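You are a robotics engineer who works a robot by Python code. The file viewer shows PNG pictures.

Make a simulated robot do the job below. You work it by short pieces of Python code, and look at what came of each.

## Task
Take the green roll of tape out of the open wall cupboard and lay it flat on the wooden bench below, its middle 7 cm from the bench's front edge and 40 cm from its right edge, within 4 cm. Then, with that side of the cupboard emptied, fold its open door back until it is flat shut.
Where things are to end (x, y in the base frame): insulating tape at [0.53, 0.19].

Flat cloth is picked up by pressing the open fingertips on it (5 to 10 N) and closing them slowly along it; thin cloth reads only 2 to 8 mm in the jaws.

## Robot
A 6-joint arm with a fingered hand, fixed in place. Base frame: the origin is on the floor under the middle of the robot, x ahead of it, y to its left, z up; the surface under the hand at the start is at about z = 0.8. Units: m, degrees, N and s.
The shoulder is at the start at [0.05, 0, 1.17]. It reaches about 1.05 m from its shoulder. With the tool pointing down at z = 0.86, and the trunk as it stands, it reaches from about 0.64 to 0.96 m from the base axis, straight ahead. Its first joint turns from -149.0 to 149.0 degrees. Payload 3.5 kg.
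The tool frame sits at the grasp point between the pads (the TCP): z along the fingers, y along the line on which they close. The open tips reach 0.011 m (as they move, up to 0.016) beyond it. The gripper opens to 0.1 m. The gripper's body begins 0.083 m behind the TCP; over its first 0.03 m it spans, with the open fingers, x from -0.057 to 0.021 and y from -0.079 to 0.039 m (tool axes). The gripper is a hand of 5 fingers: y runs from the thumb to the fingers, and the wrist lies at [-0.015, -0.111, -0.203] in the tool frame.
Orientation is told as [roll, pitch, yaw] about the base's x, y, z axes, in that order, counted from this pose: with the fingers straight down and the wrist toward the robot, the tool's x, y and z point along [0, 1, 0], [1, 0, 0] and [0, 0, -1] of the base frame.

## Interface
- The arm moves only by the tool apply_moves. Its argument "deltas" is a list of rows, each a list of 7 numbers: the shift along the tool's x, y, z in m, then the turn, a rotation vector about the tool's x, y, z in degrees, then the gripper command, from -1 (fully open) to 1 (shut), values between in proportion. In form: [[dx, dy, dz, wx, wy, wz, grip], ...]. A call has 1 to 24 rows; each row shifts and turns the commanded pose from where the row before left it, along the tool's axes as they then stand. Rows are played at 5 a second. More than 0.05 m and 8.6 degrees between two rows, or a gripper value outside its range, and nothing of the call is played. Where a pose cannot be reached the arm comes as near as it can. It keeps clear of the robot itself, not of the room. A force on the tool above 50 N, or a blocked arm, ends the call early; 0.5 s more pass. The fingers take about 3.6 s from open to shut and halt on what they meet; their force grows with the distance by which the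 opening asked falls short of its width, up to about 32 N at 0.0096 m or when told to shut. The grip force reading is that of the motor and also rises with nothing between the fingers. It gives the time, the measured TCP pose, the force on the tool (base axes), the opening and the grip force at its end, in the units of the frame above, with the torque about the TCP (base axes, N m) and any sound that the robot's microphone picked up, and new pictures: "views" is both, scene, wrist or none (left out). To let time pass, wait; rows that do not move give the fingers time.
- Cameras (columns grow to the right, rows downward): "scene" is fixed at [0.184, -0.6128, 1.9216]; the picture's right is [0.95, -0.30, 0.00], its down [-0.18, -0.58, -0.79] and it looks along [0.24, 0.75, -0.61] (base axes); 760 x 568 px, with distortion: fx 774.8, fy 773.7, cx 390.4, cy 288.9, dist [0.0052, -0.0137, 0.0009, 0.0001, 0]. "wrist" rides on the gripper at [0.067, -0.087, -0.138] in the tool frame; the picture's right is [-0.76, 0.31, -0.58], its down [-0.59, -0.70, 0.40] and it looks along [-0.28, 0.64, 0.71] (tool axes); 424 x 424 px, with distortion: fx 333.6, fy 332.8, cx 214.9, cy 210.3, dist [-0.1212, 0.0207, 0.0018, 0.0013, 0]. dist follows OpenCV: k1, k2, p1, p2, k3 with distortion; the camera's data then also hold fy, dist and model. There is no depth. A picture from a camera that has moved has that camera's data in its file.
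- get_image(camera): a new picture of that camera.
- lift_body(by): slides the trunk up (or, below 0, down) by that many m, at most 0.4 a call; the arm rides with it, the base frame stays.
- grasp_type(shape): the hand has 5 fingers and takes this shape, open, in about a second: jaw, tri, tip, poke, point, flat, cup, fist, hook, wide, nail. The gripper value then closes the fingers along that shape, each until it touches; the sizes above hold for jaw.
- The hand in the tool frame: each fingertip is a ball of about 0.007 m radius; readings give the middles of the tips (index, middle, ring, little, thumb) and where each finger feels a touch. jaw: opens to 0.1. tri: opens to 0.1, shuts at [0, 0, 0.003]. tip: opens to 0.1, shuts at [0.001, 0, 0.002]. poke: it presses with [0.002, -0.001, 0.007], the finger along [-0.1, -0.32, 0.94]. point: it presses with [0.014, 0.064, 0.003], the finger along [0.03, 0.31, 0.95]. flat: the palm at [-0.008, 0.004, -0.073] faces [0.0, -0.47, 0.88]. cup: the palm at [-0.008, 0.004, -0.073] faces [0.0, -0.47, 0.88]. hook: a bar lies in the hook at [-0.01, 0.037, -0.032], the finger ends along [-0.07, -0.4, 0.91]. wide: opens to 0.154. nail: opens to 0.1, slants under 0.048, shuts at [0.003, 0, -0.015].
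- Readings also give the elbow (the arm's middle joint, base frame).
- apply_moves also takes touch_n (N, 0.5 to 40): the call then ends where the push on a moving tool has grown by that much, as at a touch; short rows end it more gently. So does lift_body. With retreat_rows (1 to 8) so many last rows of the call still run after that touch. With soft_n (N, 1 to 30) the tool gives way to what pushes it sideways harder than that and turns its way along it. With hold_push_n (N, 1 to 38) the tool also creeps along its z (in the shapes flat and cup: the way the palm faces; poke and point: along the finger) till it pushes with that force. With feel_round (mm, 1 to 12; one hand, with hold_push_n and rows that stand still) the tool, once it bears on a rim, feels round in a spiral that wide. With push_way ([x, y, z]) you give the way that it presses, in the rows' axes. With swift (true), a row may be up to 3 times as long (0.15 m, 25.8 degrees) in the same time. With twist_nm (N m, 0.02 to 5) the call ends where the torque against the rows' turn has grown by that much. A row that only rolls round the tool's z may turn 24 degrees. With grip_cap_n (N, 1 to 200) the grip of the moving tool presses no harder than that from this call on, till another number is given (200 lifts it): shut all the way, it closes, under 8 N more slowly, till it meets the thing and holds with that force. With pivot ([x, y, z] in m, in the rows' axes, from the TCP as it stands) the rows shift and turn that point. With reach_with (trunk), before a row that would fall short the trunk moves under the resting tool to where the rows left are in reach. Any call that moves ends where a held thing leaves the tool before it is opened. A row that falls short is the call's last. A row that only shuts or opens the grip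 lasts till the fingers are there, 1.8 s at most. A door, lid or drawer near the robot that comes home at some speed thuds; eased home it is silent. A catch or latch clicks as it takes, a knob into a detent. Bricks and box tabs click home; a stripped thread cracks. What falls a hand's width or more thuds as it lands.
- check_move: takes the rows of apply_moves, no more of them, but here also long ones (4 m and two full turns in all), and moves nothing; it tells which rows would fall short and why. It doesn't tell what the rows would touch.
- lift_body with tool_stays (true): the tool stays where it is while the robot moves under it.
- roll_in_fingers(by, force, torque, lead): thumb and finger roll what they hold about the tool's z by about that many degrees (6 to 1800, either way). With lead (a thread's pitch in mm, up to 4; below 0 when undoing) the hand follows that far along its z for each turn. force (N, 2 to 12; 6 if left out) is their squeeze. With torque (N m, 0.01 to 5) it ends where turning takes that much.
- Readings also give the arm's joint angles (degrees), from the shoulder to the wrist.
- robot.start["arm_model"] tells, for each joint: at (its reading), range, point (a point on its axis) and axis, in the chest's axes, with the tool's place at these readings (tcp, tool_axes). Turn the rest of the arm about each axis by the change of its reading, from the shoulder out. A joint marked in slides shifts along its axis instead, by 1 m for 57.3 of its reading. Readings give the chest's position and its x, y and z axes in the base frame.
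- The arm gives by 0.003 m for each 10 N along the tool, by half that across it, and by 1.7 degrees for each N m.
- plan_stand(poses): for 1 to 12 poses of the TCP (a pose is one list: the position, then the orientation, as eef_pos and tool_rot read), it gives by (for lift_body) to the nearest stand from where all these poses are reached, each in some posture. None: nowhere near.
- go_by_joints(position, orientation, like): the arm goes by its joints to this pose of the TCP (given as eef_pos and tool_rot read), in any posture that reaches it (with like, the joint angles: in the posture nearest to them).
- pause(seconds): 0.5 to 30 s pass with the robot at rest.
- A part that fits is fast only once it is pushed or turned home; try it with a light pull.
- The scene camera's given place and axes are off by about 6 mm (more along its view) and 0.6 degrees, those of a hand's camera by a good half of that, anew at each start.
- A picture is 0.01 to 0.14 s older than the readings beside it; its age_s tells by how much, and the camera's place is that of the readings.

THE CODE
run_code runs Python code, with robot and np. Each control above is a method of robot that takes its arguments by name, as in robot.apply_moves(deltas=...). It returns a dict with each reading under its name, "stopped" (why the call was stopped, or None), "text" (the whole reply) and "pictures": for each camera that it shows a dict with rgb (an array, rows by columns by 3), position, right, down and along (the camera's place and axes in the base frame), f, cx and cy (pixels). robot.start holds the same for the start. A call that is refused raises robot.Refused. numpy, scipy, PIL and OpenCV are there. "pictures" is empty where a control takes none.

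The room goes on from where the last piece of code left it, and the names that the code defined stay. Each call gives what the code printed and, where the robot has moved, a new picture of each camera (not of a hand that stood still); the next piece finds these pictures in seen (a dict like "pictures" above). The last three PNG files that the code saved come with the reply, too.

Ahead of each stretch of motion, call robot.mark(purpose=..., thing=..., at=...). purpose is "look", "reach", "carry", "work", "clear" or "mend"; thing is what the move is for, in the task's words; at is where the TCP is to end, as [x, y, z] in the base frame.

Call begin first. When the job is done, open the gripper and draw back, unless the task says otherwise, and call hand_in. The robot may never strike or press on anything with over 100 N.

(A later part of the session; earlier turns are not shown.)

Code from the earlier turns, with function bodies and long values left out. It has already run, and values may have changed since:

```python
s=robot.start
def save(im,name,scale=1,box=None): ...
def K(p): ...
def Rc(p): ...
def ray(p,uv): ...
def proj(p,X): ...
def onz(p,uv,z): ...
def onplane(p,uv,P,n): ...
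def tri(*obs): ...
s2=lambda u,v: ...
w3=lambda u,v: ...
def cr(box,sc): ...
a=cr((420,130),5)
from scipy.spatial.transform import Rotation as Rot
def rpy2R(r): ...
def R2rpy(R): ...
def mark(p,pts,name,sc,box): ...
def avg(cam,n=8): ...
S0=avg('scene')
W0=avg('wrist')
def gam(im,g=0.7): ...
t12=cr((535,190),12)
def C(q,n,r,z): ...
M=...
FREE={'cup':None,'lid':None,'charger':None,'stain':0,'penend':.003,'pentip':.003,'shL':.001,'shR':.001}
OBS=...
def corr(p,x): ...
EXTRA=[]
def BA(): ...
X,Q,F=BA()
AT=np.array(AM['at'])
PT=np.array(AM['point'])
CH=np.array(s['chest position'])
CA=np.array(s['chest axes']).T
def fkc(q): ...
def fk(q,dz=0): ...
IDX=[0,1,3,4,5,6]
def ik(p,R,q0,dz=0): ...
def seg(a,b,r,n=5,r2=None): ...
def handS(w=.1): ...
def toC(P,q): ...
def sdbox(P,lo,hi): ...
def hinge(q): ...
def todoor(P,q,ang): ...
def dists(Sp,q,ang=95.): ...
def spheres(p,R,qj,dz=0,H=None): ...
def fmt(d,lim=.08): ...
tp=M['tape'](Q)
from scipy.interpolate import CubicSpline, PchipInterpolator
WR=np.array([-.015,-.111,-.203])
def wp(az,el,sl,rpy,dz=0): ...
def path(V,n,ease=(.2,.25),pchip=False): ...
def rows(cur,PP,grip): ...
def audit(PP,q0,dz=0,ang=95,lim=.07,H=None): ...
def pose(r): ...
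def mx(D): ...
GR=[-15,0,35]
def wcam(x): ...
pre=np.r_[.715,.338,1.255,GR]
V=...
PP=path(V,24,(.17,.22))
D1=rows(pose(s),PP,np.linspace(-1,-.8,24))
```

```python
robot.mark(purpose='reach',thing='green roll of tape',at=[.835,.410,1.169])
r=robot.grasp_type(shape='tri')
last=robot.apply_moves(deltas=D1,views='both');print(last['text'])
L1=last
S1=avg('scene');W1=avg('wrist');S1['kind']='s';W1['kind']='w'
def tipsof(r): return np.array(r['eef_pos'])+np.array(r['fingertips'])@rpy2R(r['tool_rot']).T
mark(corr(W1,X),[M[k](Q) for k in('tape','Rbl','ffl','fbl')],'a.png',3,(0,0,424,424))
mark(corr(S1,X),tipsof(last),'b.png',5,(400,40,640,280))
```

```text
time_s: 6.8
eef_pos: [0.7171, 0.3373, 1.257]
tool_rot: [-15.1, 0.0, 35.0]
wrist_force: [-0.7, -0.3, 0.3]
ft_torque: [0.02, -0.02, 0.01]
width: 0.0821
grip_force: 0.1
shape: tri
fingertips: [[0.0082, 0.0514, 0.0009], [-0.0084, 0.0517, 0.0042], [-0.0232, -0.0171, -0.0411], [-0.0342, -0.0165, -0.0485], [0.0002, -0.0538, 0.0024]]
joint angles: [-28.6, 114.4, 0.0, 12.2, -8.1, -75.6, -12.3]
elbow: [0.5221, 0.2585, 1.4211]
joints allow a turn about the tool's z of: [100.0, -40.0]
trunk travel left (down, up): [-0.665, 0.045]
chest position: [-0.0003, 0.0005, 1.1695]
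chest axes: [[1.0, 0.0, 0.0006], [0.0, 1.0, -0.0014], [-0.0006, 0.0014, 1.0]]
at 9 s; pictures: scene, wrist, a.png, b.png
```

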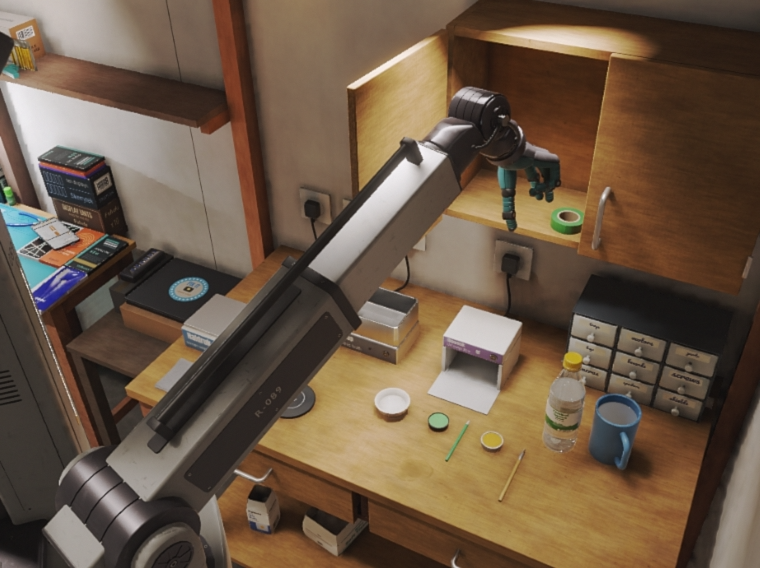

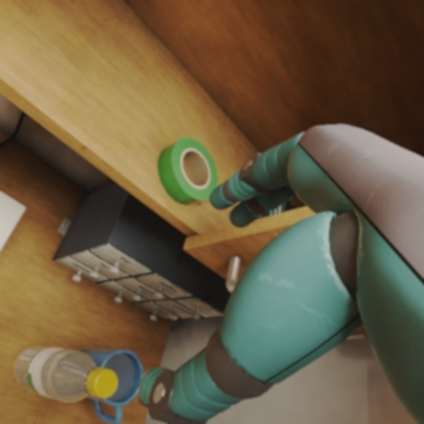

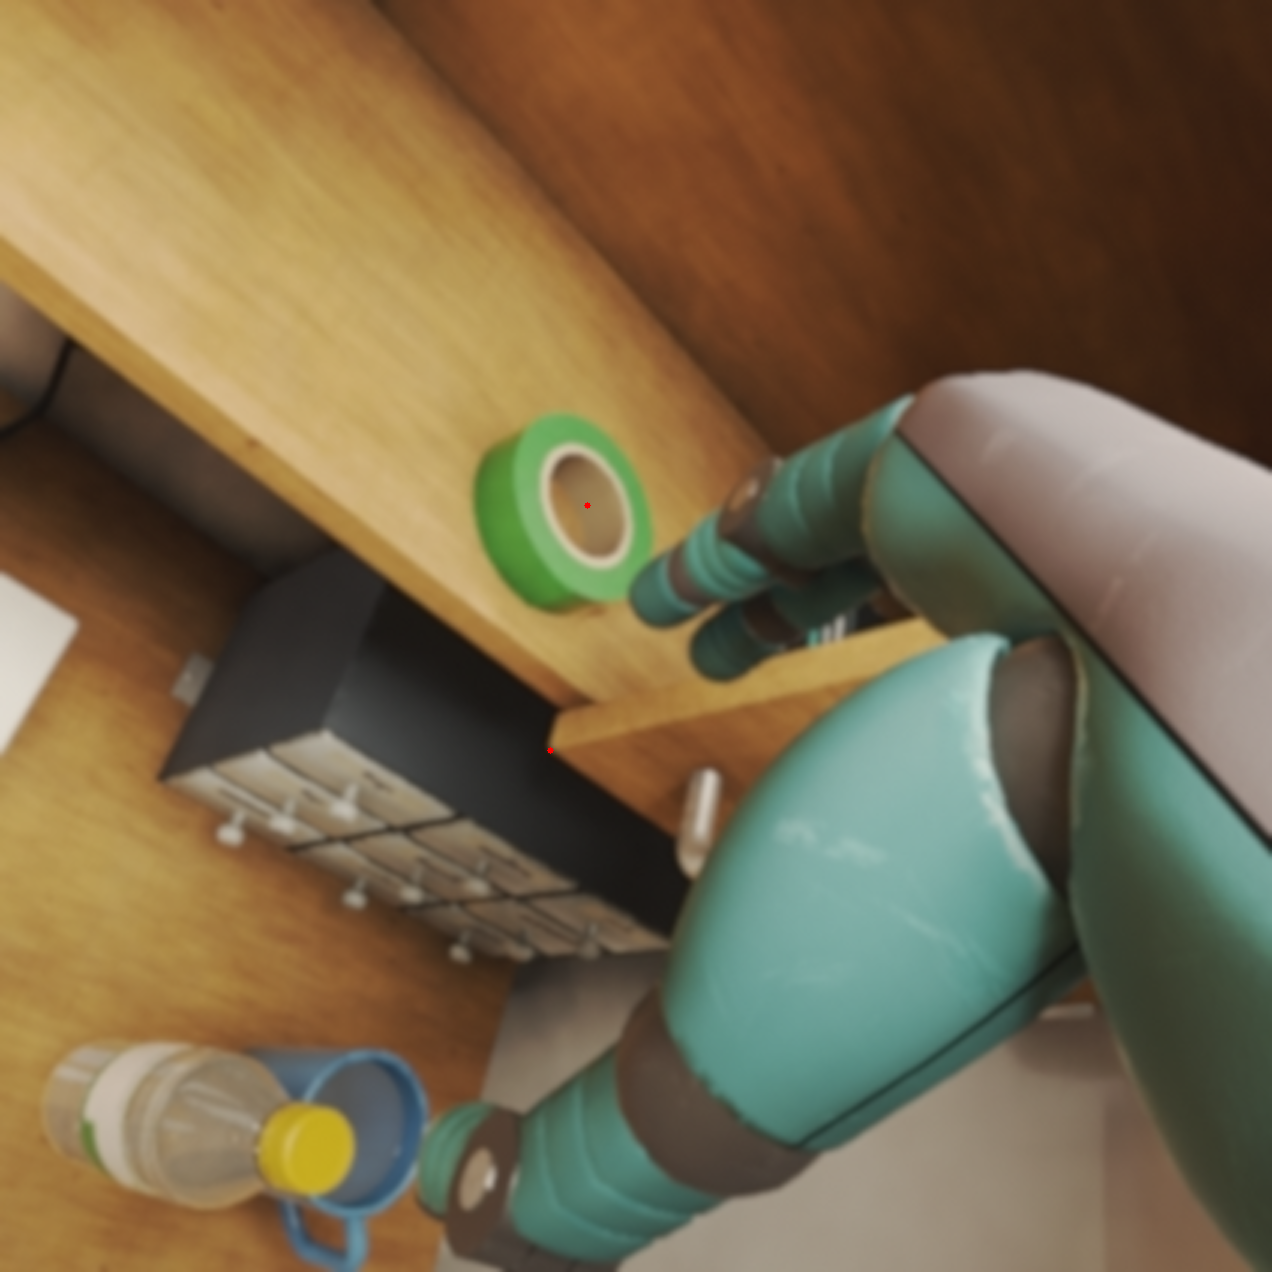

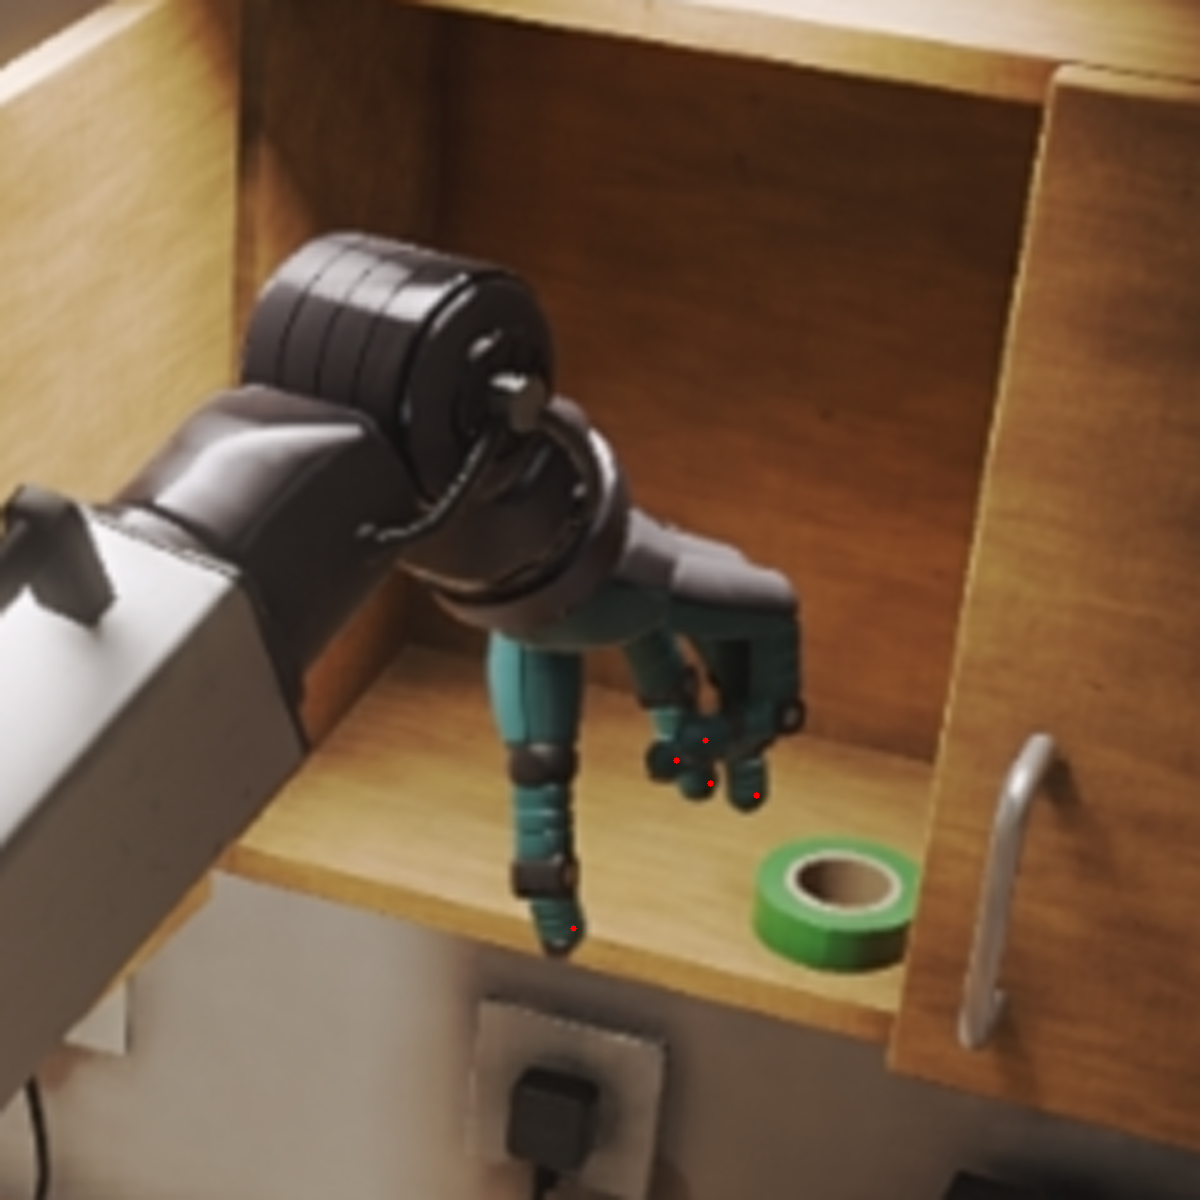

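```python
b5=cr((400,40),5);T1=tipsof(L1)
FREE.update(knot=None,cap=None,lampc=None,drw=None)
OBS+=[(W1,'tape',w3(587,505),.4),(W1,'Rbl',w3(550,751),.7),(S1,T1[4],b5(561,934),.7),(S1,T1[1],b5(746,791),.7),(S1,T1[2],b5(697,780),.9),(S1,T1[0],b5(666,762),.9),
(S0,'knot',a(457,485),.7),(W1,'knot',w3(253,442),.7),(S0,'cap',s2(1146,715),.8),(W1,'cap',w3(321,1148),1.2),(S0,'lampc',s2(1044,645),.8),(W1,'lampc',w3(79,624),1),(S0,'drw',s2(1147,627),1),(W1,'drw',w3(328,732),1)]
def lineres(p,x,A,B,uvs,sg):
    pc=corr(p,x);out=[]
    for uv in uvs:
        o,d=ray(pc,uv);n=np.cross(A-o,B-o);out.append(np.dot(n/np.linalg.norm(n),d)*p['f']/sg)
    return out
EXTRA.append(lambda x,q:lineres(W1,x,C(q,q['nf'],0,q['zb']),C(q,q['nf'],1,q['zb']),[w3(0,278),w3(345,549),w3(555,712)],.8))
EXTRA.append(lambda x,q:lineres(W1,x,C(q,q['nf'],0,q['zb']+q['t']),C(q,q['nf'],1,q['zb']+q['t']),[w3(0,232),w3(592,700)],.8))
EXTRA.append(lambda x,q:lineres(W1,x,C(q,q['nf']+q['D'],0,q['zb']+q['t']),C(q,q['nf']+q['D'],1,q['zb']+q['t']),[w3(340,0),w3(776,455)],1))
EXTRA.append(lambda x,q:lineres(S0,x,C(q,q['nf'],0,q['zb']),C(q,q['nf'],1,q['zb']),[a(137,424),t12(0,578),t12(510,714)],.7))
EXTRA.append(lambda x,q:lineres(S0,x,C(q,q['nf'],0,q['zb']+q['t']),C(q,q['nf'],1,q['zb']+q['t']),[t12(0,495),t12(525,632)],.7))
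X,Q,F=BA()
tp=M['tape'](Q)
def ring(c,R,n=24): t=np.linspace(0,2*np.pi,n,endpoint=False);return c+np.c_[R*np.cos(t),R*np.sin(t),0*t]
pts=np.r_[ring(tp,.031),ring(tp-[0,0,.019],.031),ring(tp,.019)]
mark(corr(W1,X),pts,'a.png',8,(140,120,250,230))
mark(corr(S1,X),pts,'b.png',12,(535,190,615,260))
print(robot.start['arm_model']['at'],seen['wrist']['position'],L1['pictures']['wrist']['position'])
```

```text
cam [-0.0002 -0.0051 -0.0179 -0.199  -0.1667  0.8157  0.0019  0.0011  0.0071  0.2803  0.012   0.0545]
{'th': (np.float64(44.6808), np.float64(0.2822)), 'nf': (np.float64(0.8401), np.float64(0.0017)), 'rl': (np.float64(0.0656), np.float64(0.0046)), 'W': (np.float64(0.5404), np.float64(0.0029)), 'zb': (np.float64(1.1401), np.float64(0.0014)), 'zt': (np.float64(1.5004), np.float64(0.0013)), 'D': (np.float64(0.1689), np.float64(0.0037)), 'Do': (np.float64(0.1812), np.float64(0.003)), 't': (np.float64(0.0149), np.float64(0.0007)), 'td': (np.float64(0.0154), np.float64(0.001)), 'rm': (np.float64(0.3378), np.float64(0.0044)), 'an': (np.float64(0.5575), np.float64(0.0017)), 'ar': (np.float64(0.0435), np.float64(0.0033)), 'bn': (np.float64(0.5577), np.float64(0.0023)), 'br': (np.float64(0.056), np.float64(0.0033)), 'hn': (np.float64(0.8234), np.float64(0.0023)), 'hr': (np.float64(0.0657), np.float64(0.0044)), 'tn': (np.float64(0.886), np.float64(0.0023)), 'tr': (np.float64(0.2982), np.float64(0.0045)), 'tR': (np.float64(0.031), np.float64(0.003)), 'tH': (np.float64(0.0181), np.float64(0.0012)), 'zbench': (np.float64(0.7989), np.float64(0.0027))}
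[('s', 'ffl', [0.1, -0.2]), ('s', 'fbl', [-0.1, 0.4]), ('s', 'tfli', [0.1, -0.0]), ('s', 'tflo', [0.4, -0.1]), ('s', 'Rbl', [-0.3, 0.1]), ('s', 'Rtl', [-0.8, -0.3]), ('s', 'Rbr', [-0.0, 3.4]), ('s', 'Lbo', [0.4, -0.0]), ('s', 'Lbi', [0.4, 0.0]), ('s', 'Lto', [0.1, -0.0]), ('s', 'Lti', [-0.3, -0.0]), ('s', 'Lht', [0.1, -0.0]), ('s', 'tape', [-0.1, 0.1]), ('w', 'Rtl', [-0.2, -0.2]), ('w', 'Rtlb', [-0.2, 0.6]), ('w', 'bblo', [-0.4, 0.1]), ('w', 'bflo', [0.1, -0.2]), ('w', 'Lbo', [-0.2, 0.2]), ('w', 'Lhb', [-0.1, 0.1]), ('s', 'cup', [-0.4, 0.2]), ('w', 'cup', [0.2, -0.5]), ('s', 'lid', [-0.1, 0.0]), ('w', 'lid', [0.1, -0.1]), ('s', 'charger', [-0.2, 0.0]), ('w', 'charger', [0.1, -0.1]), ('s', 'stain', [-0.2, -0.1]), ('w', 'stain', [0.3, -0.1]), ('s', 'penend', [-0.1, -0.3]), ('w', 'penend', [0.4, 0.1]), ('s', 'pentip', [0.1, -0.2]), ('w', 'pentip', [0.0, 0.3]), ('s', 'shL', [-0.1, -0.0]), ('w', 'shL', [0.1, -0.0]), ('s', 'shR', [-0.0, 0.4]), ('w', 'shR', [-0.2, -0.3]), ('s', 'tip', [1.0, 0.2]), ('s', 'tip', [-1.8, -0.8]), ('w', 'tip', [-0.5, 2.1]), ('w', 'tip', [0.1, -0.4]), ('w', 'tip', [-0.3, 0.2]), ('w', 'tape', [0.1, -0.0]), ('w', 'Rbl', [0.4, 0.0]), ('s', 'tip', [0.5, -1.6]), ('s', 'tip', [0.1, 0.4]), ('s', 'tip', [-6.1, -4.3]), ('s', 'tip', [7.0, 3.8]), ('s', 'knot', [0.1, -0.0]), ('w', 'knot', [-0.0, 0.0]), ('s', 'cap', [0.3, -0.2]), ('w', 'cap', [-0.4, 0.1]), ('s', 'lampc', [-0.0, 0.0]), ('w', 'lampc', [0.0, -0.0]), ('s', 'drw', [0.5, -0.3]), ('w', 'drw', [-0.4, 0.1])]
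tape [0.8396 0.411  1.1731]
[-72.1, 132.21, 0.0, 11.84, -38.59, -113.54, 50.29] [0.5888 0.3695 1.3728] [0.5888 0.3694 1.3728]
at 9 s; pictures: a.png, b.png
```

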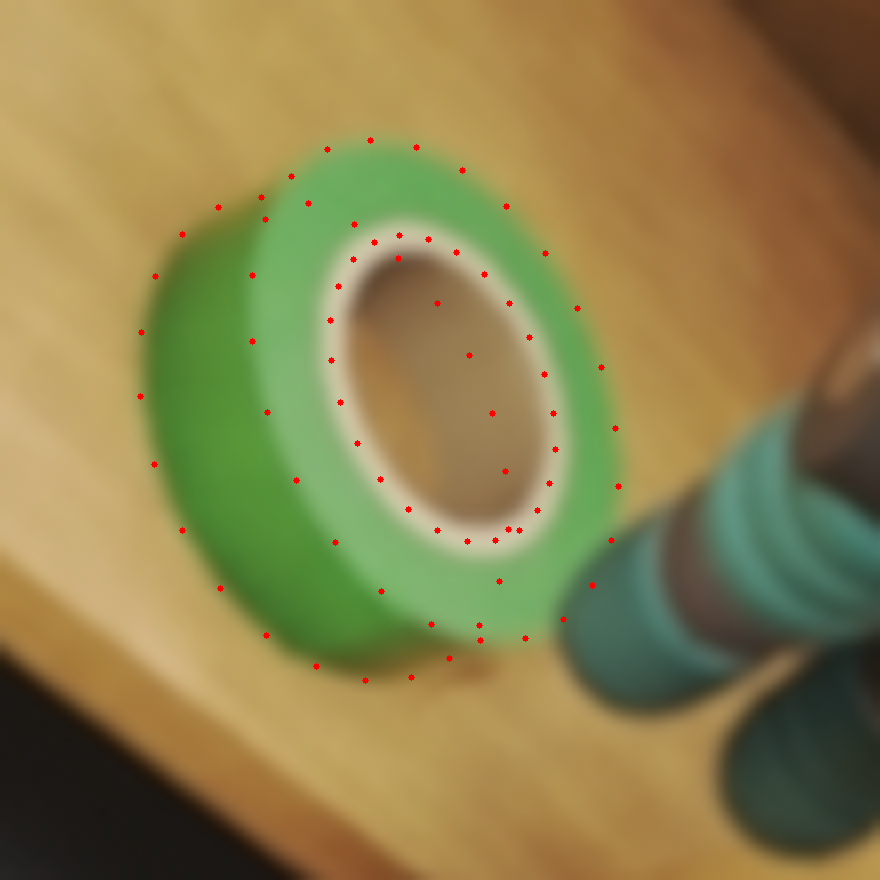

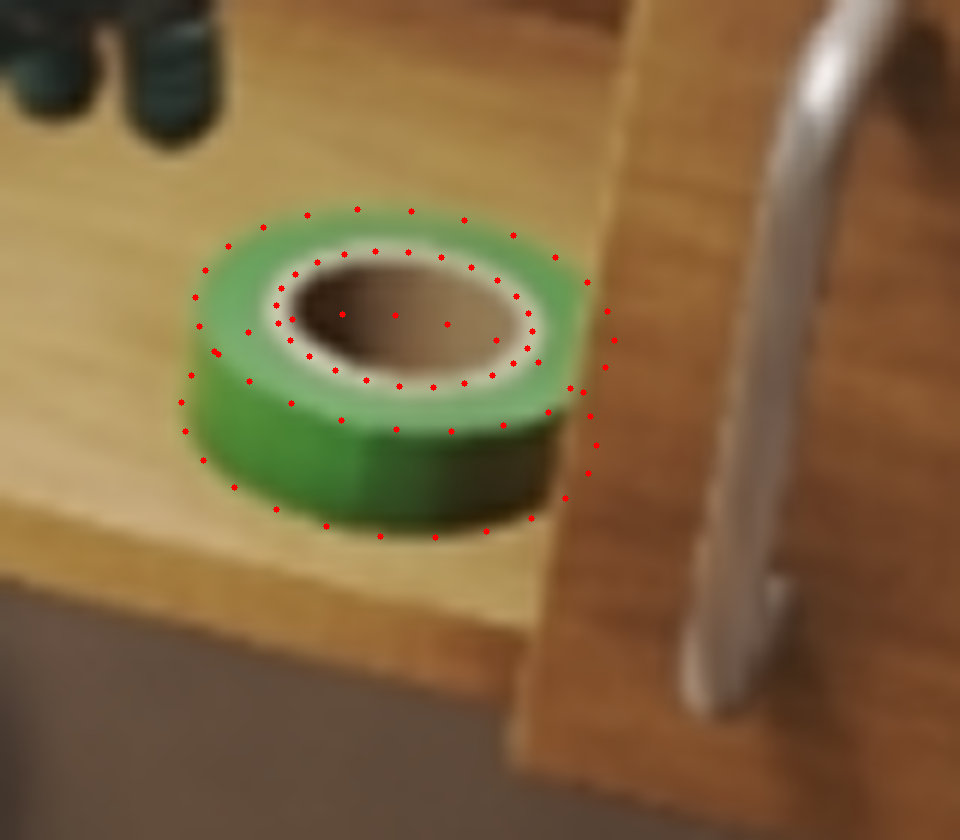

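```python
for i,o in enumerate(OBS):
    if o[0] is S1 and not isinstance(o[1],str):
        if np.allclose(o[1],T1[2]): OBS[i]=(S1,T1[2],b5(666,762),1.2)
        elif np.allclose(o[1],T1[0]): OBS[i]=(S1,T1[0],b5(697,780),.9)
import io,contextlib
with contextlib.redirect_stdout(io.StringIO()): X,Q,F=BA()
tp=M['tape'](Q);print(tp,Q['zb']+Q['t'],X[:12])
V=[pose(last),np.r_[.775,.376,1.232,GR],np.r_[tp[0]-.014,tp[1]-.006,1.208,GR],np.r_[tp[0],tp[1],1.19,GR]]
PP=path(V,10,(.3,.5));audit(PP,last['joint angles'],lim=.05)
D=rows(pose(last),PP,np.linspace(-.8,-.88,10));ck=robot.check_move(deltas=D)['text'];print(ck)
if ck.startswith('every') and np.linalg.norm(tp[:2]-[.84,.411])<.006:
    last=robot.apply_moves(deltas=D,views='both');print(last['text']);L2=last
    S2=avg('scene',4);W2=avg('wrist',4);S2['kind']='s';W2['kind']='w'
    pts=np.r_[ring(tp,.031),ring(tp-[0,0,.019],.031),[tp],tipsof(last)]
    mark(corr(W2,X),pts,'a.png',3,(0,0,424,424))
    mark(corr(S2,X),pts,'b.png',6,(480,80,660,270))
```

```text
[0.8399 0.411  1.173 ] 1.1549705670989565 [ 0.0003 -0.0047 -0.0182 -0.1836 -0.18    0.8084  0.002   0.001   0.0072  0.2845  0.0157  0.0461]
[0.722 0.34  1.255] [-15.   0.  35.] [-28.8 114.1  12.5  -8.5 -75.4 -12. ] {'Rdoor': 0.029, 'Rhandle': 0.042} {'Ldoor': 0.043}
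[0.732 0.348 1.25 ] [-15.   0.  35.] [-28.9 113.2  13.   -8.5 -74.6 -11.7] {'Rdoor': 0.02, 'Rhandle': 0.04} {'Ldoor': 0.042}
[0.75  0.36  1.242] [-15.   0.  35.] [-29.1 112.   14.   -8.7 -73.4 -11.4] {'Rdoor': 0.014, 'Rhandle': 0.038} {'Ldoor': 0.042}
[0.769 0.372 1.234] [-15.   0.  35.] [-29.2 110.8  15.   -8.8 -72.2 -11. ] {'Rdoor': 0.016, 'Rhandle': 0.044} {'Ldoor': 0.039}
[0.789 0.385 1.228] [-15.   0.  35.] [-29.3 109.7  16.2  -8.9 -71.2 -10.8] {'Rdoor': 0.019} {'Ldoor': 0.04}
[0.808 0.396 1.22 ] [-15.   0.  35.] [-29.3 108.6  17.2  -9.  -70.1 -10.6] {'Rdoor': 0.023} {'Ldoor': 0.039}
[0.823 0.404 1.211] [-15.   0.  35.] [-29.3 107.6  18.   -9.  -69.1 -10.4] {'floor': 0.046, 'Rdoor': 0.025} {'top': 0.048, 'Ldoor': 0.039}
[0.832 0.408 1.201] [-15.   0.  35.] [-29.2 106.7  18.3  -9.  -68.2 -10.4] {'floor': 0.036, 'Rdoor': 0.026} {'top': 0.049, 'Ldoor': 0.039}
[0.837 0.41  1.194] [-15.   0.  35.] [-29.2 106.1  18.5  -9.  -67.6 -10.3] {'floor': 0.029, 'Rdoor': 0.027} {'Rdoor': 0.047, 'Ldoor': 0.04}
[0.84  0.411 1.19 ] [-15.   0.  35.] [-29.2 105.8  18.6  -9.  -67.3 -10.3] {'floor': 0.026, 'Rdoor': 0.026} {'Rdoor': 0.045, 'Ldoor': 0.04}
every row is in reach
fingertips at the last pose, as now bent (base frame): [[0.878, 0.447, 1.186], [0.889, 0.433, 1.188], [0.833, 0.391, 1.235], [0.839, 0.385, 1.246], [0.797, 0.379, 1.187]]
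time_s: 13.0
eef_pos: [0.8406, 0.4098, 1.1877]
tool_rot: [-15.1, 0.0, 35.0]
wrist_force: [1.0, 0.0, -0.2]
ft_torque: [0.05, -0.04, 0.02]
width: 0.0938
grip_force: 0.2
shape: tri
fingertips: [[0.0085, 0.0533, 0.0006], [-0.0094, 0.0533, 0.0031], [-0.0232, -0.0171, -0.0411], [-0.0342, -0.0165, -0.0485], [0.0001, -0.055, 0.0037]]
joint angles: [-28.9, 105.7, 0.0, 18.7, -8.8, -67.1, -10.7]
elbow: [0.6452, 0.3287, 1.3615]
joints allow a turn about the tool's z of: [40.0, -10.0]
trunk travel left (down, up): [-0.665, 0.045]
chest position: [-0.0, 0.0007, 1.1695]
chest axes: [[1.0, 0.0, 0.0003], [0.0, 1.0, -0.0015], [-0.0003, 0.0015, 1.0]]
at 13 s; pictures: scene, wrist, a.png, b.png
```

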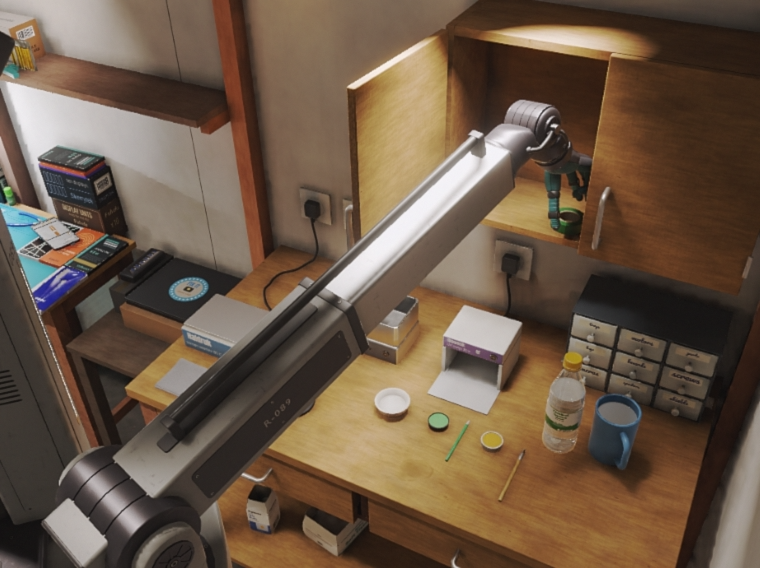

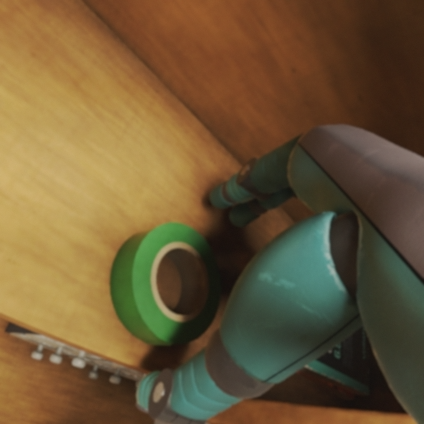

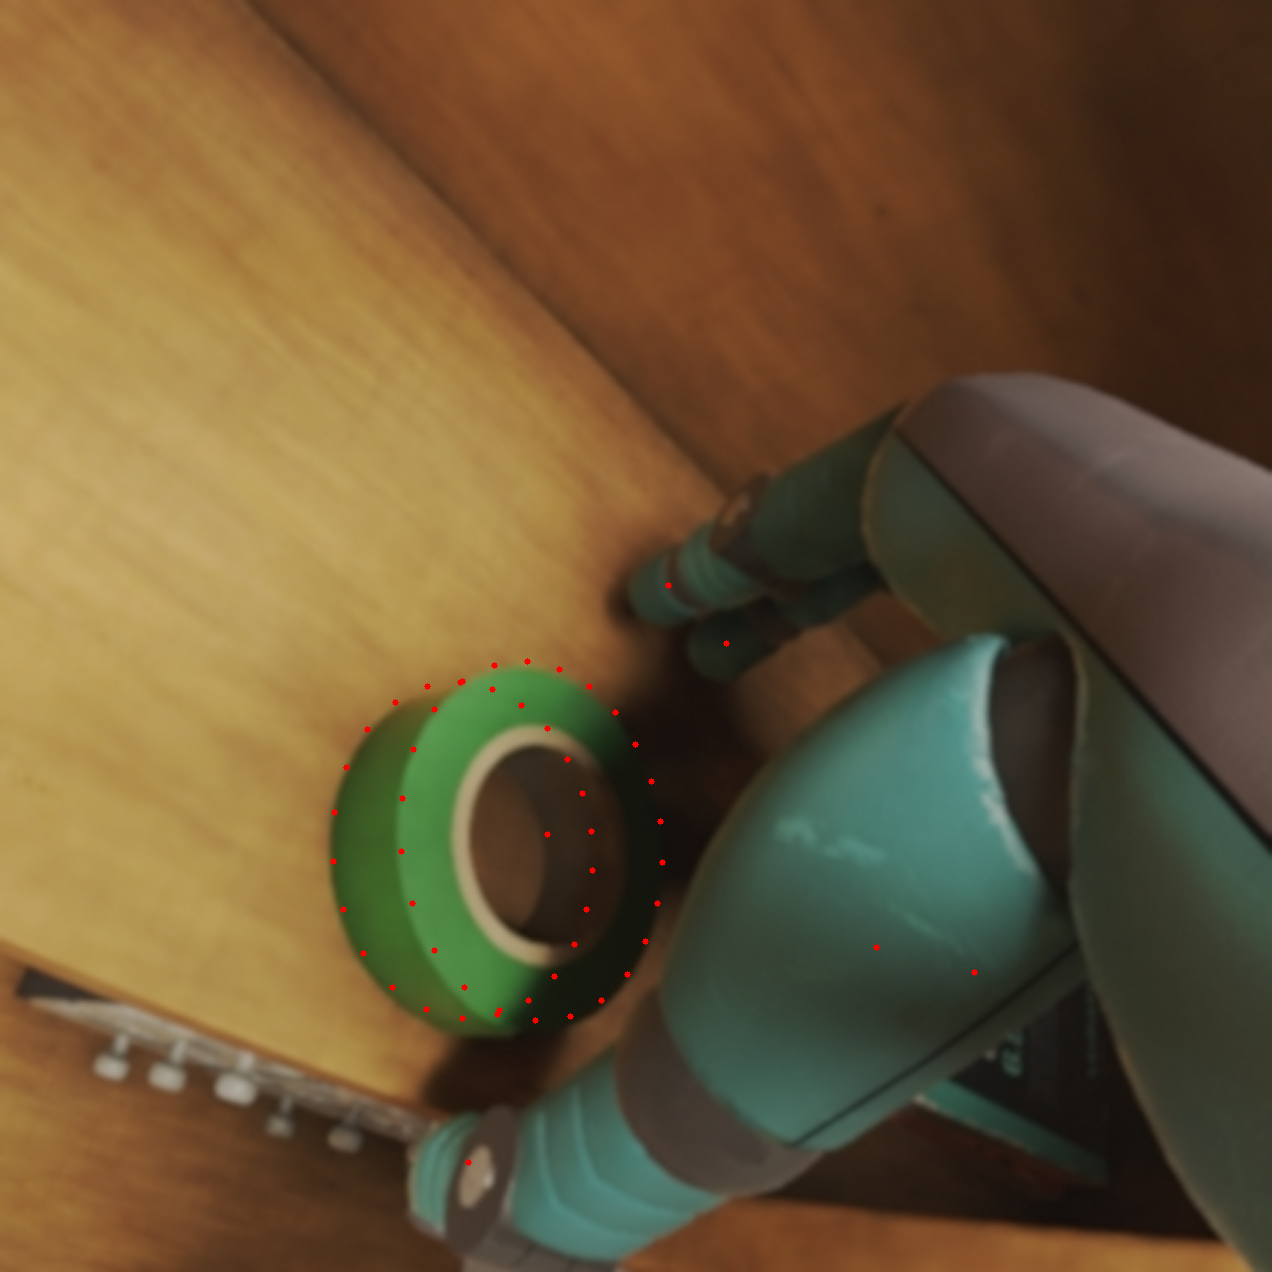

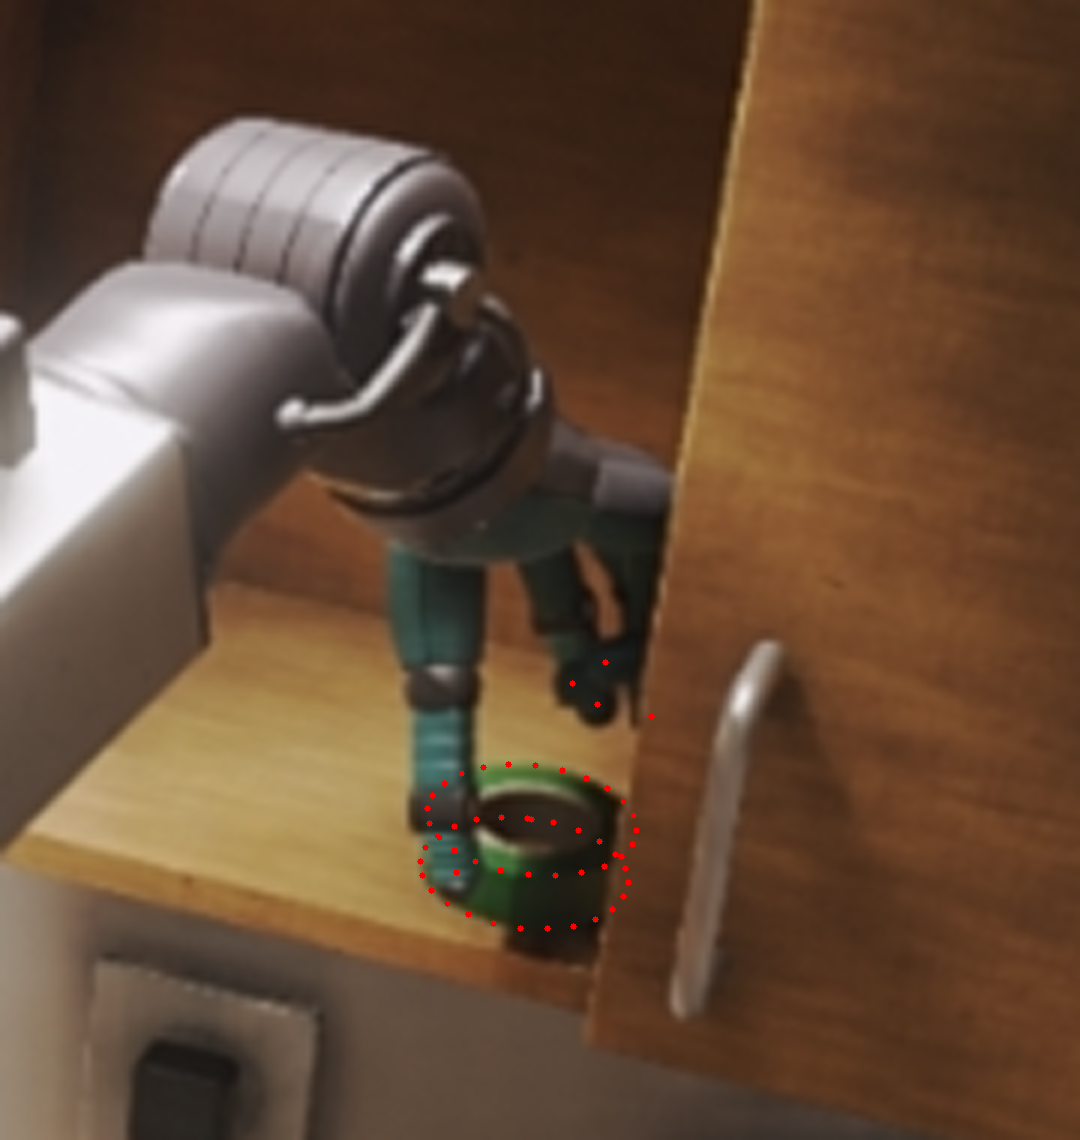

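```python
OBS+=[(W2,'tape',w3(544,843),.5)]
with contextlib.redirect_stdout(io.StringIO()): X,Q,F=BA()
tp=M['tape'](Q);zs=Q['zb']+Q['t'];print(tp,zs)
gp=np.r_[tp[0]-.0004,tp[1]+.0006,zs+.0125,last['tool_rot']]
PP=path([pose(last),gp],5,(.2,.5))
last=robot.apply_moves(deltas=rows(pose(last),PP,np.linspace(-.85,-.65,5)),touch_n=4,grip_cap_n=14);print(last['text'])
if last['stopped'] is None:
    last=robot.apply_moves(deltas=[[0]*6+[1]]*2,grip_cap_n=14,views='both');print(last['text'])
L3=last
save(gam(avg('wrist',3)['rgb']),'a.png',3);save(gam(avg('scene',3)['rgb']),'b.png',6,(480,80,660,270))
```

```text
[0.8382 0.4104 1.1742] 1.1553924455244984
time_s: 14.6
eef_pos: [0.8376, 0.4118, 1.1694]
tool_rot: [-15.1, 0.0, 35.0]
wrist_force: [0.0, 0.8, 0.4]
ft_torque: [0.02, -0.01, 0.0]
width: 0.0768
grip_force: 0.1
shape: tri
fingertips: [[0.0096, 0.0475, 0.0018], [-0.0097, 0.046, 0.0043], [-0.0227, -0.017, -0.0422], [-0.0337, -0.0159, -0.0493], [0.0001, -0.0457, 0.0025]]
joint angles: [-29.2, 104.5, 0.0, 18.2, -9.1, -65.9, -10.1]
elbow: [0.6403, 0.3308, 1.3462]
joints allow a turn about the tool's z of: [50.0, -20.0]
trunk travel left (down, up): [-0.665, 0.045]
chest position: [-0.0, 0.0007, 1.1695]
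chest axes: [[1.0, 0.0, 0.0003], [0.0, 1.0, -0.0015], [-0.0003, 0.0015, 1.0]]
time_s: 16.8
eef_pos: [0.8376, 0.4118, 1.1695]
tool_rot: [-15.1, 0.0, 35.0]
wrist_force: [-0.7, 0.5, 1.3]
mean force: [0.15, -0.1, 0.06]
ft_torque: [-0.03, 0.03, 0.02]
width: 0.0523
grip_force: 13.9
shape: tri
fingertips: [[0.0095, 0.0317, 0.0043], [-0.0089, 0.0328, 0.0051], [-0.0224, -0.0195, -0.048], [-0.031, -0.0184, -0.0578], [0.0005, -0.0355, 0.0033]]
touch: [[0.0069, 0.0283, 0.0042], [-0.009, 0.0297, 0.0045], -, -, [0.0014, -0.0308, 0.0024]]
joint angles: [-29.2, 104.5, 0.0, 18.3, -9.0, -66.0, -10.1]
elbow: [0.6403, 0.3308, 1.3462]
joints allow a turn about the tool's z of: [50.0, -20.0]
trunk travel left (down, up): [-0.665, 0.045]
chest position: [-0.0, 0.0007, 1.1695]
chest axes: [[1.0, 0.0, 0.0004], [0.0, 1.0, -0.0015], [-0.0004, 0.0015, 1.0]]
at 17 s; pictures: scene, wrist, a.png, b.png
```

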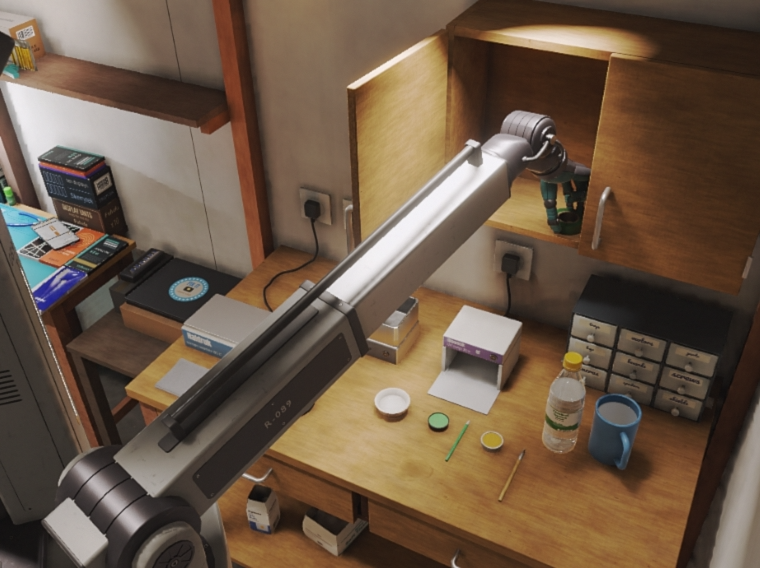

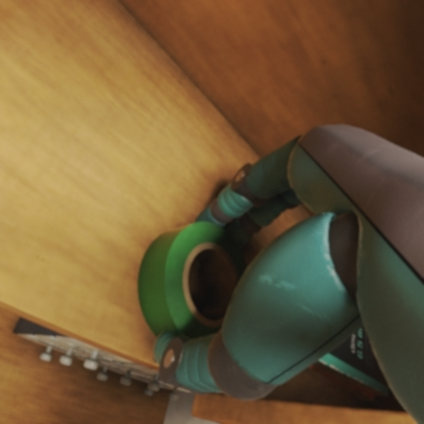

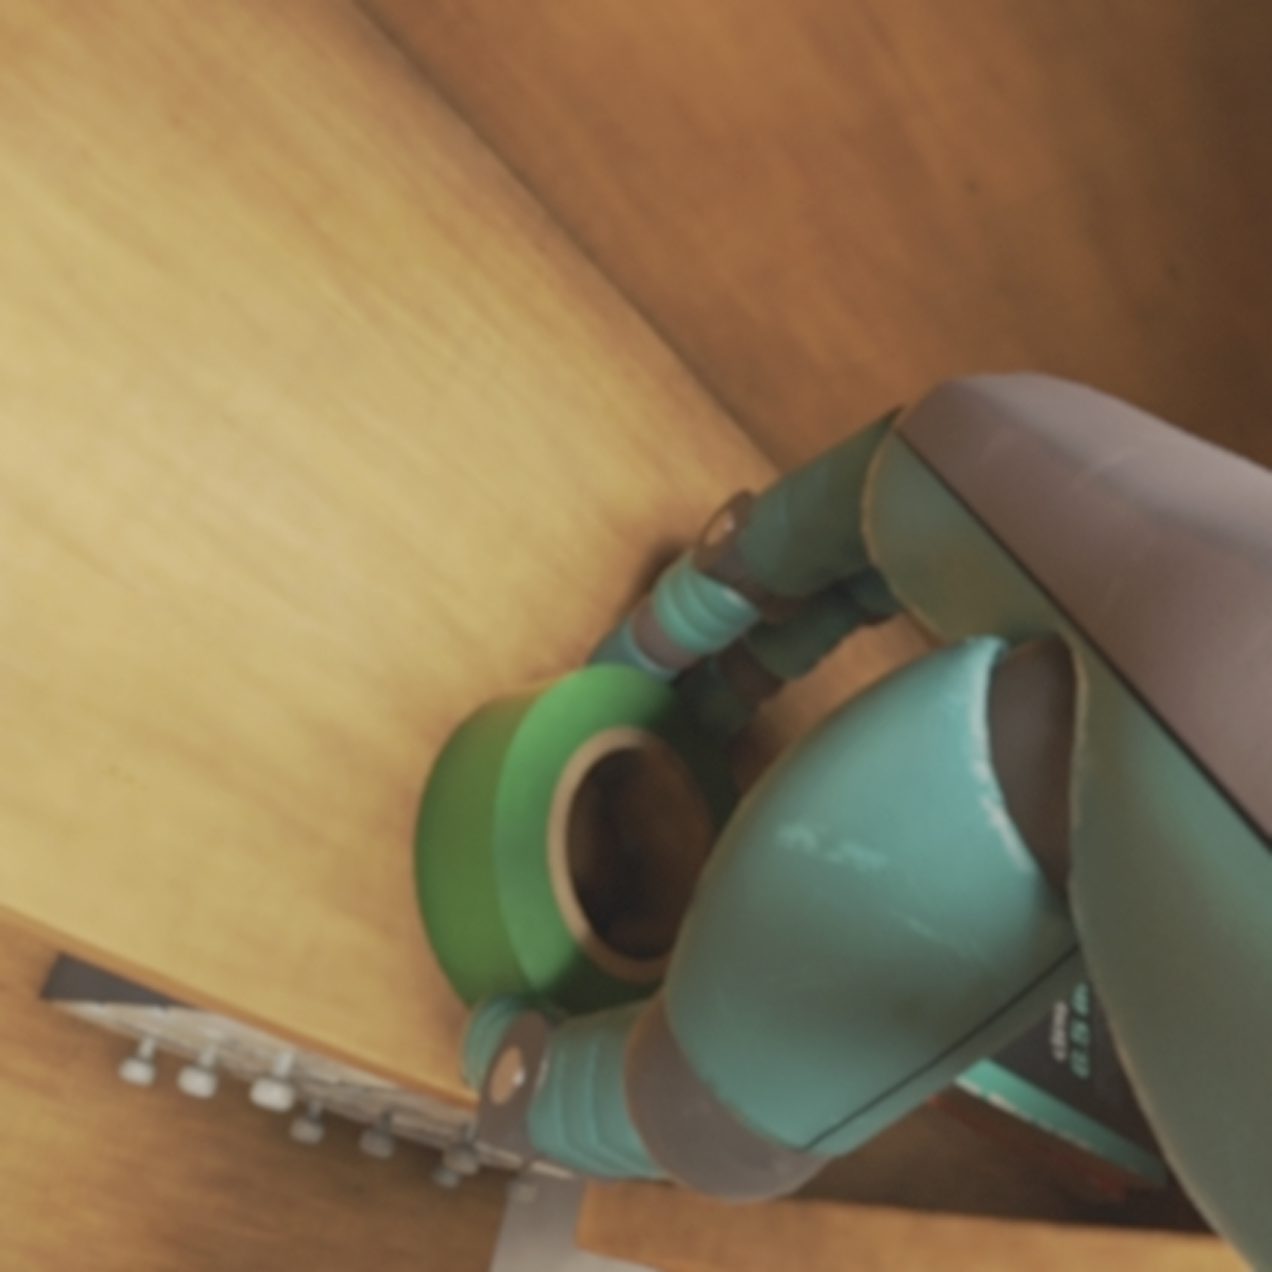

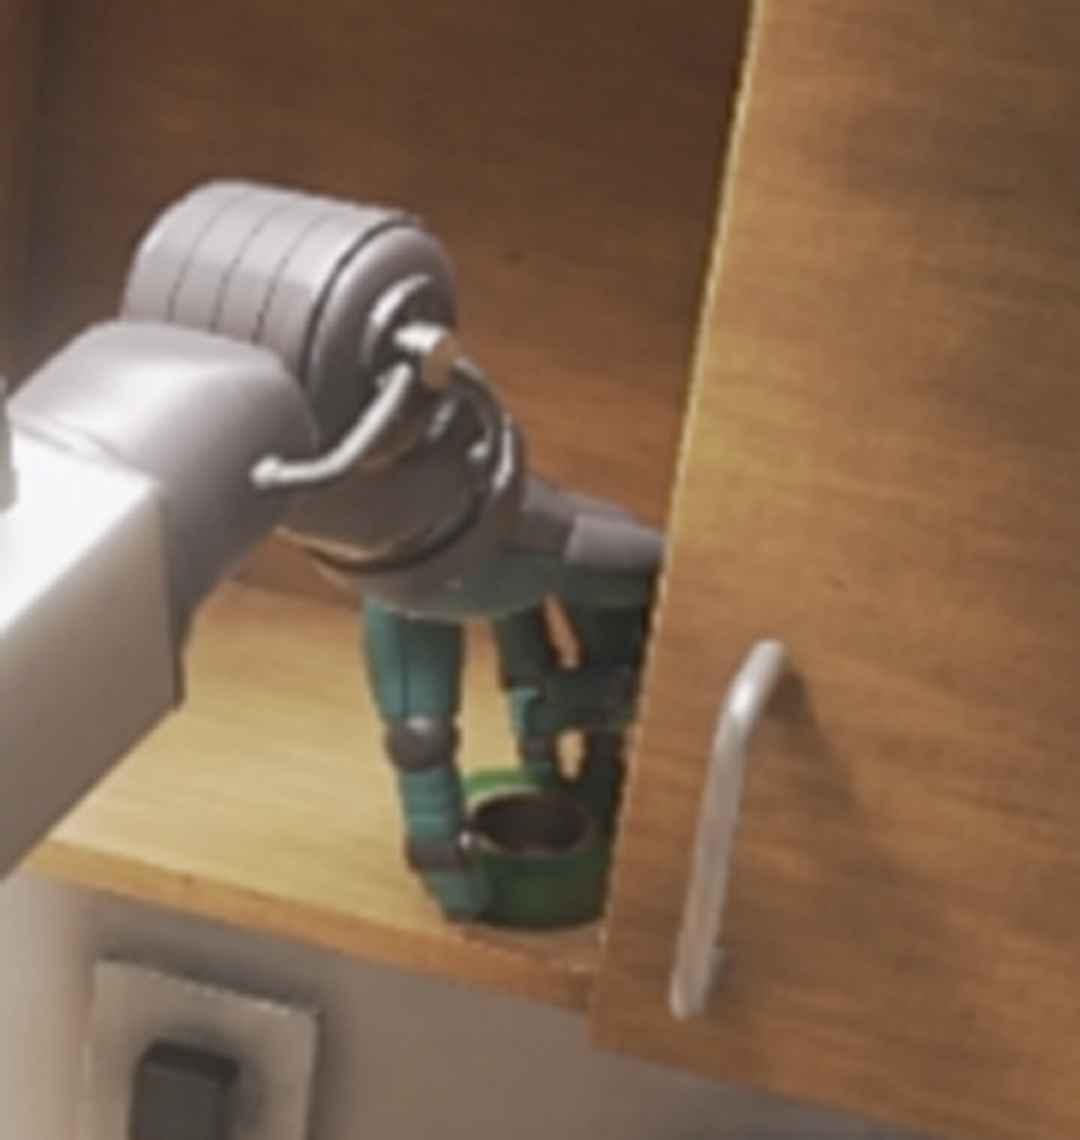

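```python
Rg=rpy2R(last['tool_rot'])
tc=np.array([0.0005,-0.0005,0.005])
HT=np.r_[handS(.055),np.c_[(ring(np.zeros(3),.022,12))@Rg+tc,np.full(12,.0105)]]
ro=last['tool_rot'][0]
V=[pose(last),[.829,.409,1.189,ro,0,35],[.775,.381,1.203,ro,0,35],[.695,.322,1.19,ro,0,31],[.615,.228,1.10,ro,0,6],[.56,.187,.96,ro,0,-20],[.536,.188,.87,ro,0,-27],[.531,.189,.828,ro,0,-28]]
PP=path(V,24,(.25,.25));audit(PP,last['joint angles'],H=HT,lim=.06)
D=rows(pose(last),PP,1);print(mx(D));print(robot.check_move(deltas=D)['text'])
Sc=corr(S0,X)
print('bench front',toC(np.array([onz(Sc,s2(360,822),.8),onz(Sc,s2(1090,1133),.8)]),Q),'right',toC(np.array([onz(Sc,s2(1418,880),.8),onz(Sc,s2(1355,1133),.8)]),Q),'target',toC(np.array([.53,.19,.8]),Q),F['penend'])
nn=C(Q,1,0,0)
print('handle',toC(np.array([onplane(Sc,a(940,293),C(Q,Q['nf']-.017,0,0),nn),onplane(Sc,a(897,548),C(Q,Q['nf']-.017,0,0),nn)]),Q))
```

```text
[0.836 0.411 1.175] [-15.   0.  35.] [-29.4 104.9  18.2  -9.3 -66.4  -9.9] {'floor': 0.004, 'Rdoor': 0.027, 'Rhandle': 0.055} {'Rdoor': 0.049, 'Ldoor': 0.038}
[0.831 0.41  1.186] [-15.   0.  35.] [-29.4 105.7  18.1  -9.3 -67.3 -10. ] {'floor': 0.015, 'Rdoor': 0.026, 'Rhandle': 0.054} {'top': 0.06, 'Rdoor': 0.053, 'Ldoor': 0.038}
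[0.818 0.404 1.198] [-15.   0.  35.] [-29.5 106.8  17.5  -9.3 -68.3 -10.1] {'floor': 0.027, 'Rdoor': 0.023, 'Rhandle': 0.051} {'top': 0.058, 'Ldoor': 0.037}
[0.797 0.393 1.203] [-15.   0.  35.] [-29.6 107.7  16.3  -9.2 -69.2 -10.3] {'floor': 0.032, 'Rdoor': 0.024, 'Rhandle': 0.048, 'Ldoor': 0.058} {'Ldoor': 0.038}
[0.77  0.378 1.203] [-15.   0.  35.] [-29.6 108.4  14.6  -9.3 -69.9 -10.2] {'floor': 0.032, 'Rdoor': 0.017, 'Rhandle': 0.041, 'Ldoor': 0.053} {'Ldoor': 0.036}
[0.739 0.358 1.2  ] [-15.   0.  34.] [-29.6 109.2  12.6  -9.6 -70.8  -9.8] {'floor': 0.044, 'Rdoor': 0.026, 'Rhandle': 0.046, 'Ldoor': 0.047} {'Ldoor': 0.037}
[0.711 0.336 1.195] [-15.   0.  33.] [-29.4 109.7  10.6 -10.6 -71.6  -8.4] {'Rdoor': 0.044, 'Rhandle': 0.051, 'Ldoor': 0.044} {'Ldoor': 0.039}
[0.686 0.313 1.186] [-15.   0.  30.] [-29.2 109.9   8.8 -12.3 -72.2  -5.7] {'Rhandle': 0.059, 'Ldoor': 0.042} {'Ldoor': 0.04}
[0.665 0.291 1.172] [-15.   0.  25.] [-29.1 109.5   7.1 -14.9 -72.7  -1.7] {'Ldoor': 0.041} {'Ldoor': 0.046}
[0.648 0.271 1.154] [-15.   0.  20.] [-29.1 108.5   5.7 -18.  -73.2   3.3] {'Ldoor': 0.041} {'Ldoor': 0.055}
[0.634 0.253 1.135] [-15.   0.  15.] [-29.2 107.1   4.5 -21.3 -73.6   8.9] {'Ldoor': 0.042} {'Ldoor': 0.057}
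[0.622 0.237 1.114] [-15.   0.   9.] [-29.3 105.3   3.5 -24.6 -74.1  14.9] {'Ldoor': 0.043} {'Ldoor': 0.057}
[0.611 0.223 1.091] [-15.   0.   4.] [-29.5 103.2   2.7 -27.7 -74.7  21.3] {'Ldoor': 0.045} {'Ldoor': 0.054}
[0.599 0.211 1.066] [-15.   0.  -2.] [-29.8 100.7   2.  -30.7 -75.4  27.8] {'Ldoor': 0.047} {'Ldoor': 0.051}
[0.589 0.201 1.04 ] [-15.   0.  -7.] [-30.3  97.9   1.5 -33.2 -76.1  34.4] {'Ldoor': 0.048} {'Ldoor': 0.048}
[0.578 0.194 1.012] [-15.   0. -13.] [-30.8  94.8   1.1 -35.4 -76.7  41. ] {'Ldoor': 0.046} {'Ldoor': 0.043}
[0.567 0.189 0.982] [-15.   0. -17.] [-31.4  91.4   0.8 -37.2 -77.1  47.4] {'Ldoor': 0.041} {'Ldoor': 0.038}
[0.557 0.187 0.95 ] [-15.   0. -21.] [-32.2  87.7   0.7 -38.5 -77.   53.5] {'Ldoor': 0.035} {'Ldoor': 0.032, 'Lhandle': 0.057}
[0.547 0.187 0.917] [-15.   0. -24.] [-33.   83.8   0.7 -39.5 -76.5  59.2] {'Ldoor': 0.032} {'Ldoor': 0.029, 'Lhandle': 0.059}
[0.539 0.187 0.888] [-15.   0. -26.] [-33.6  80.4   0.8 -40.2 -75.6  63.5] {'Ldoor': 0.04} {'Ldoor': 0.037}
[0.535 0.188 0.864] [-15.   0. -27.] [-34.   77.7   1.  -40.7 -74.4  66.4] {'Ldoor': 0.053, 'bench': 0.046} {'Ldoor': 0.05}
[0.533 0.189 0.846] [-15.   0. -28.] [-34.3  75.7   1.2 -41.  -73.3  68.3] {'bench': 0.028} {}
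[0.532 0.189 0.834] [-15.   0. -28.] [-34.4  74.3   1.4 -41.3 -72.5  69.5] {'bench': 0.016} {}
[0.531 0.189 0.828] [-15.   0. -28.] [-34.4  73.7   1.5 -41.4 -72.1  70.1] {'bench': 0.01} {}
(np.float64(0.036867184497271964), np.float64(5.705759386583021))
every row is in reach
fingertips at the last pose, as now bent (base frame): [[0.563, 0.182, 0.821], [0.556, 0.167, 0.826], [0.51, 0.191, 0.88], [0.508, 0.186, 0.892], [0.499, 0.208, 0.825]]
bench front [[ 0.437  -0.3076  0.8   ]
 [ 0.4363  0.4484  0.8   ]] right [[0.8326 0.6375 0.8   ]
 [0.5339 0.6391 0.8   ]] target [[0.5103 0.2379 0.8   ]] [0.5526 0.2424 0.8023]
handle [[0.8231 0.3695 1.2833]
 [0.8231 0.3708 1.1832]]
at 17 s; pictures: scene, wrist
```

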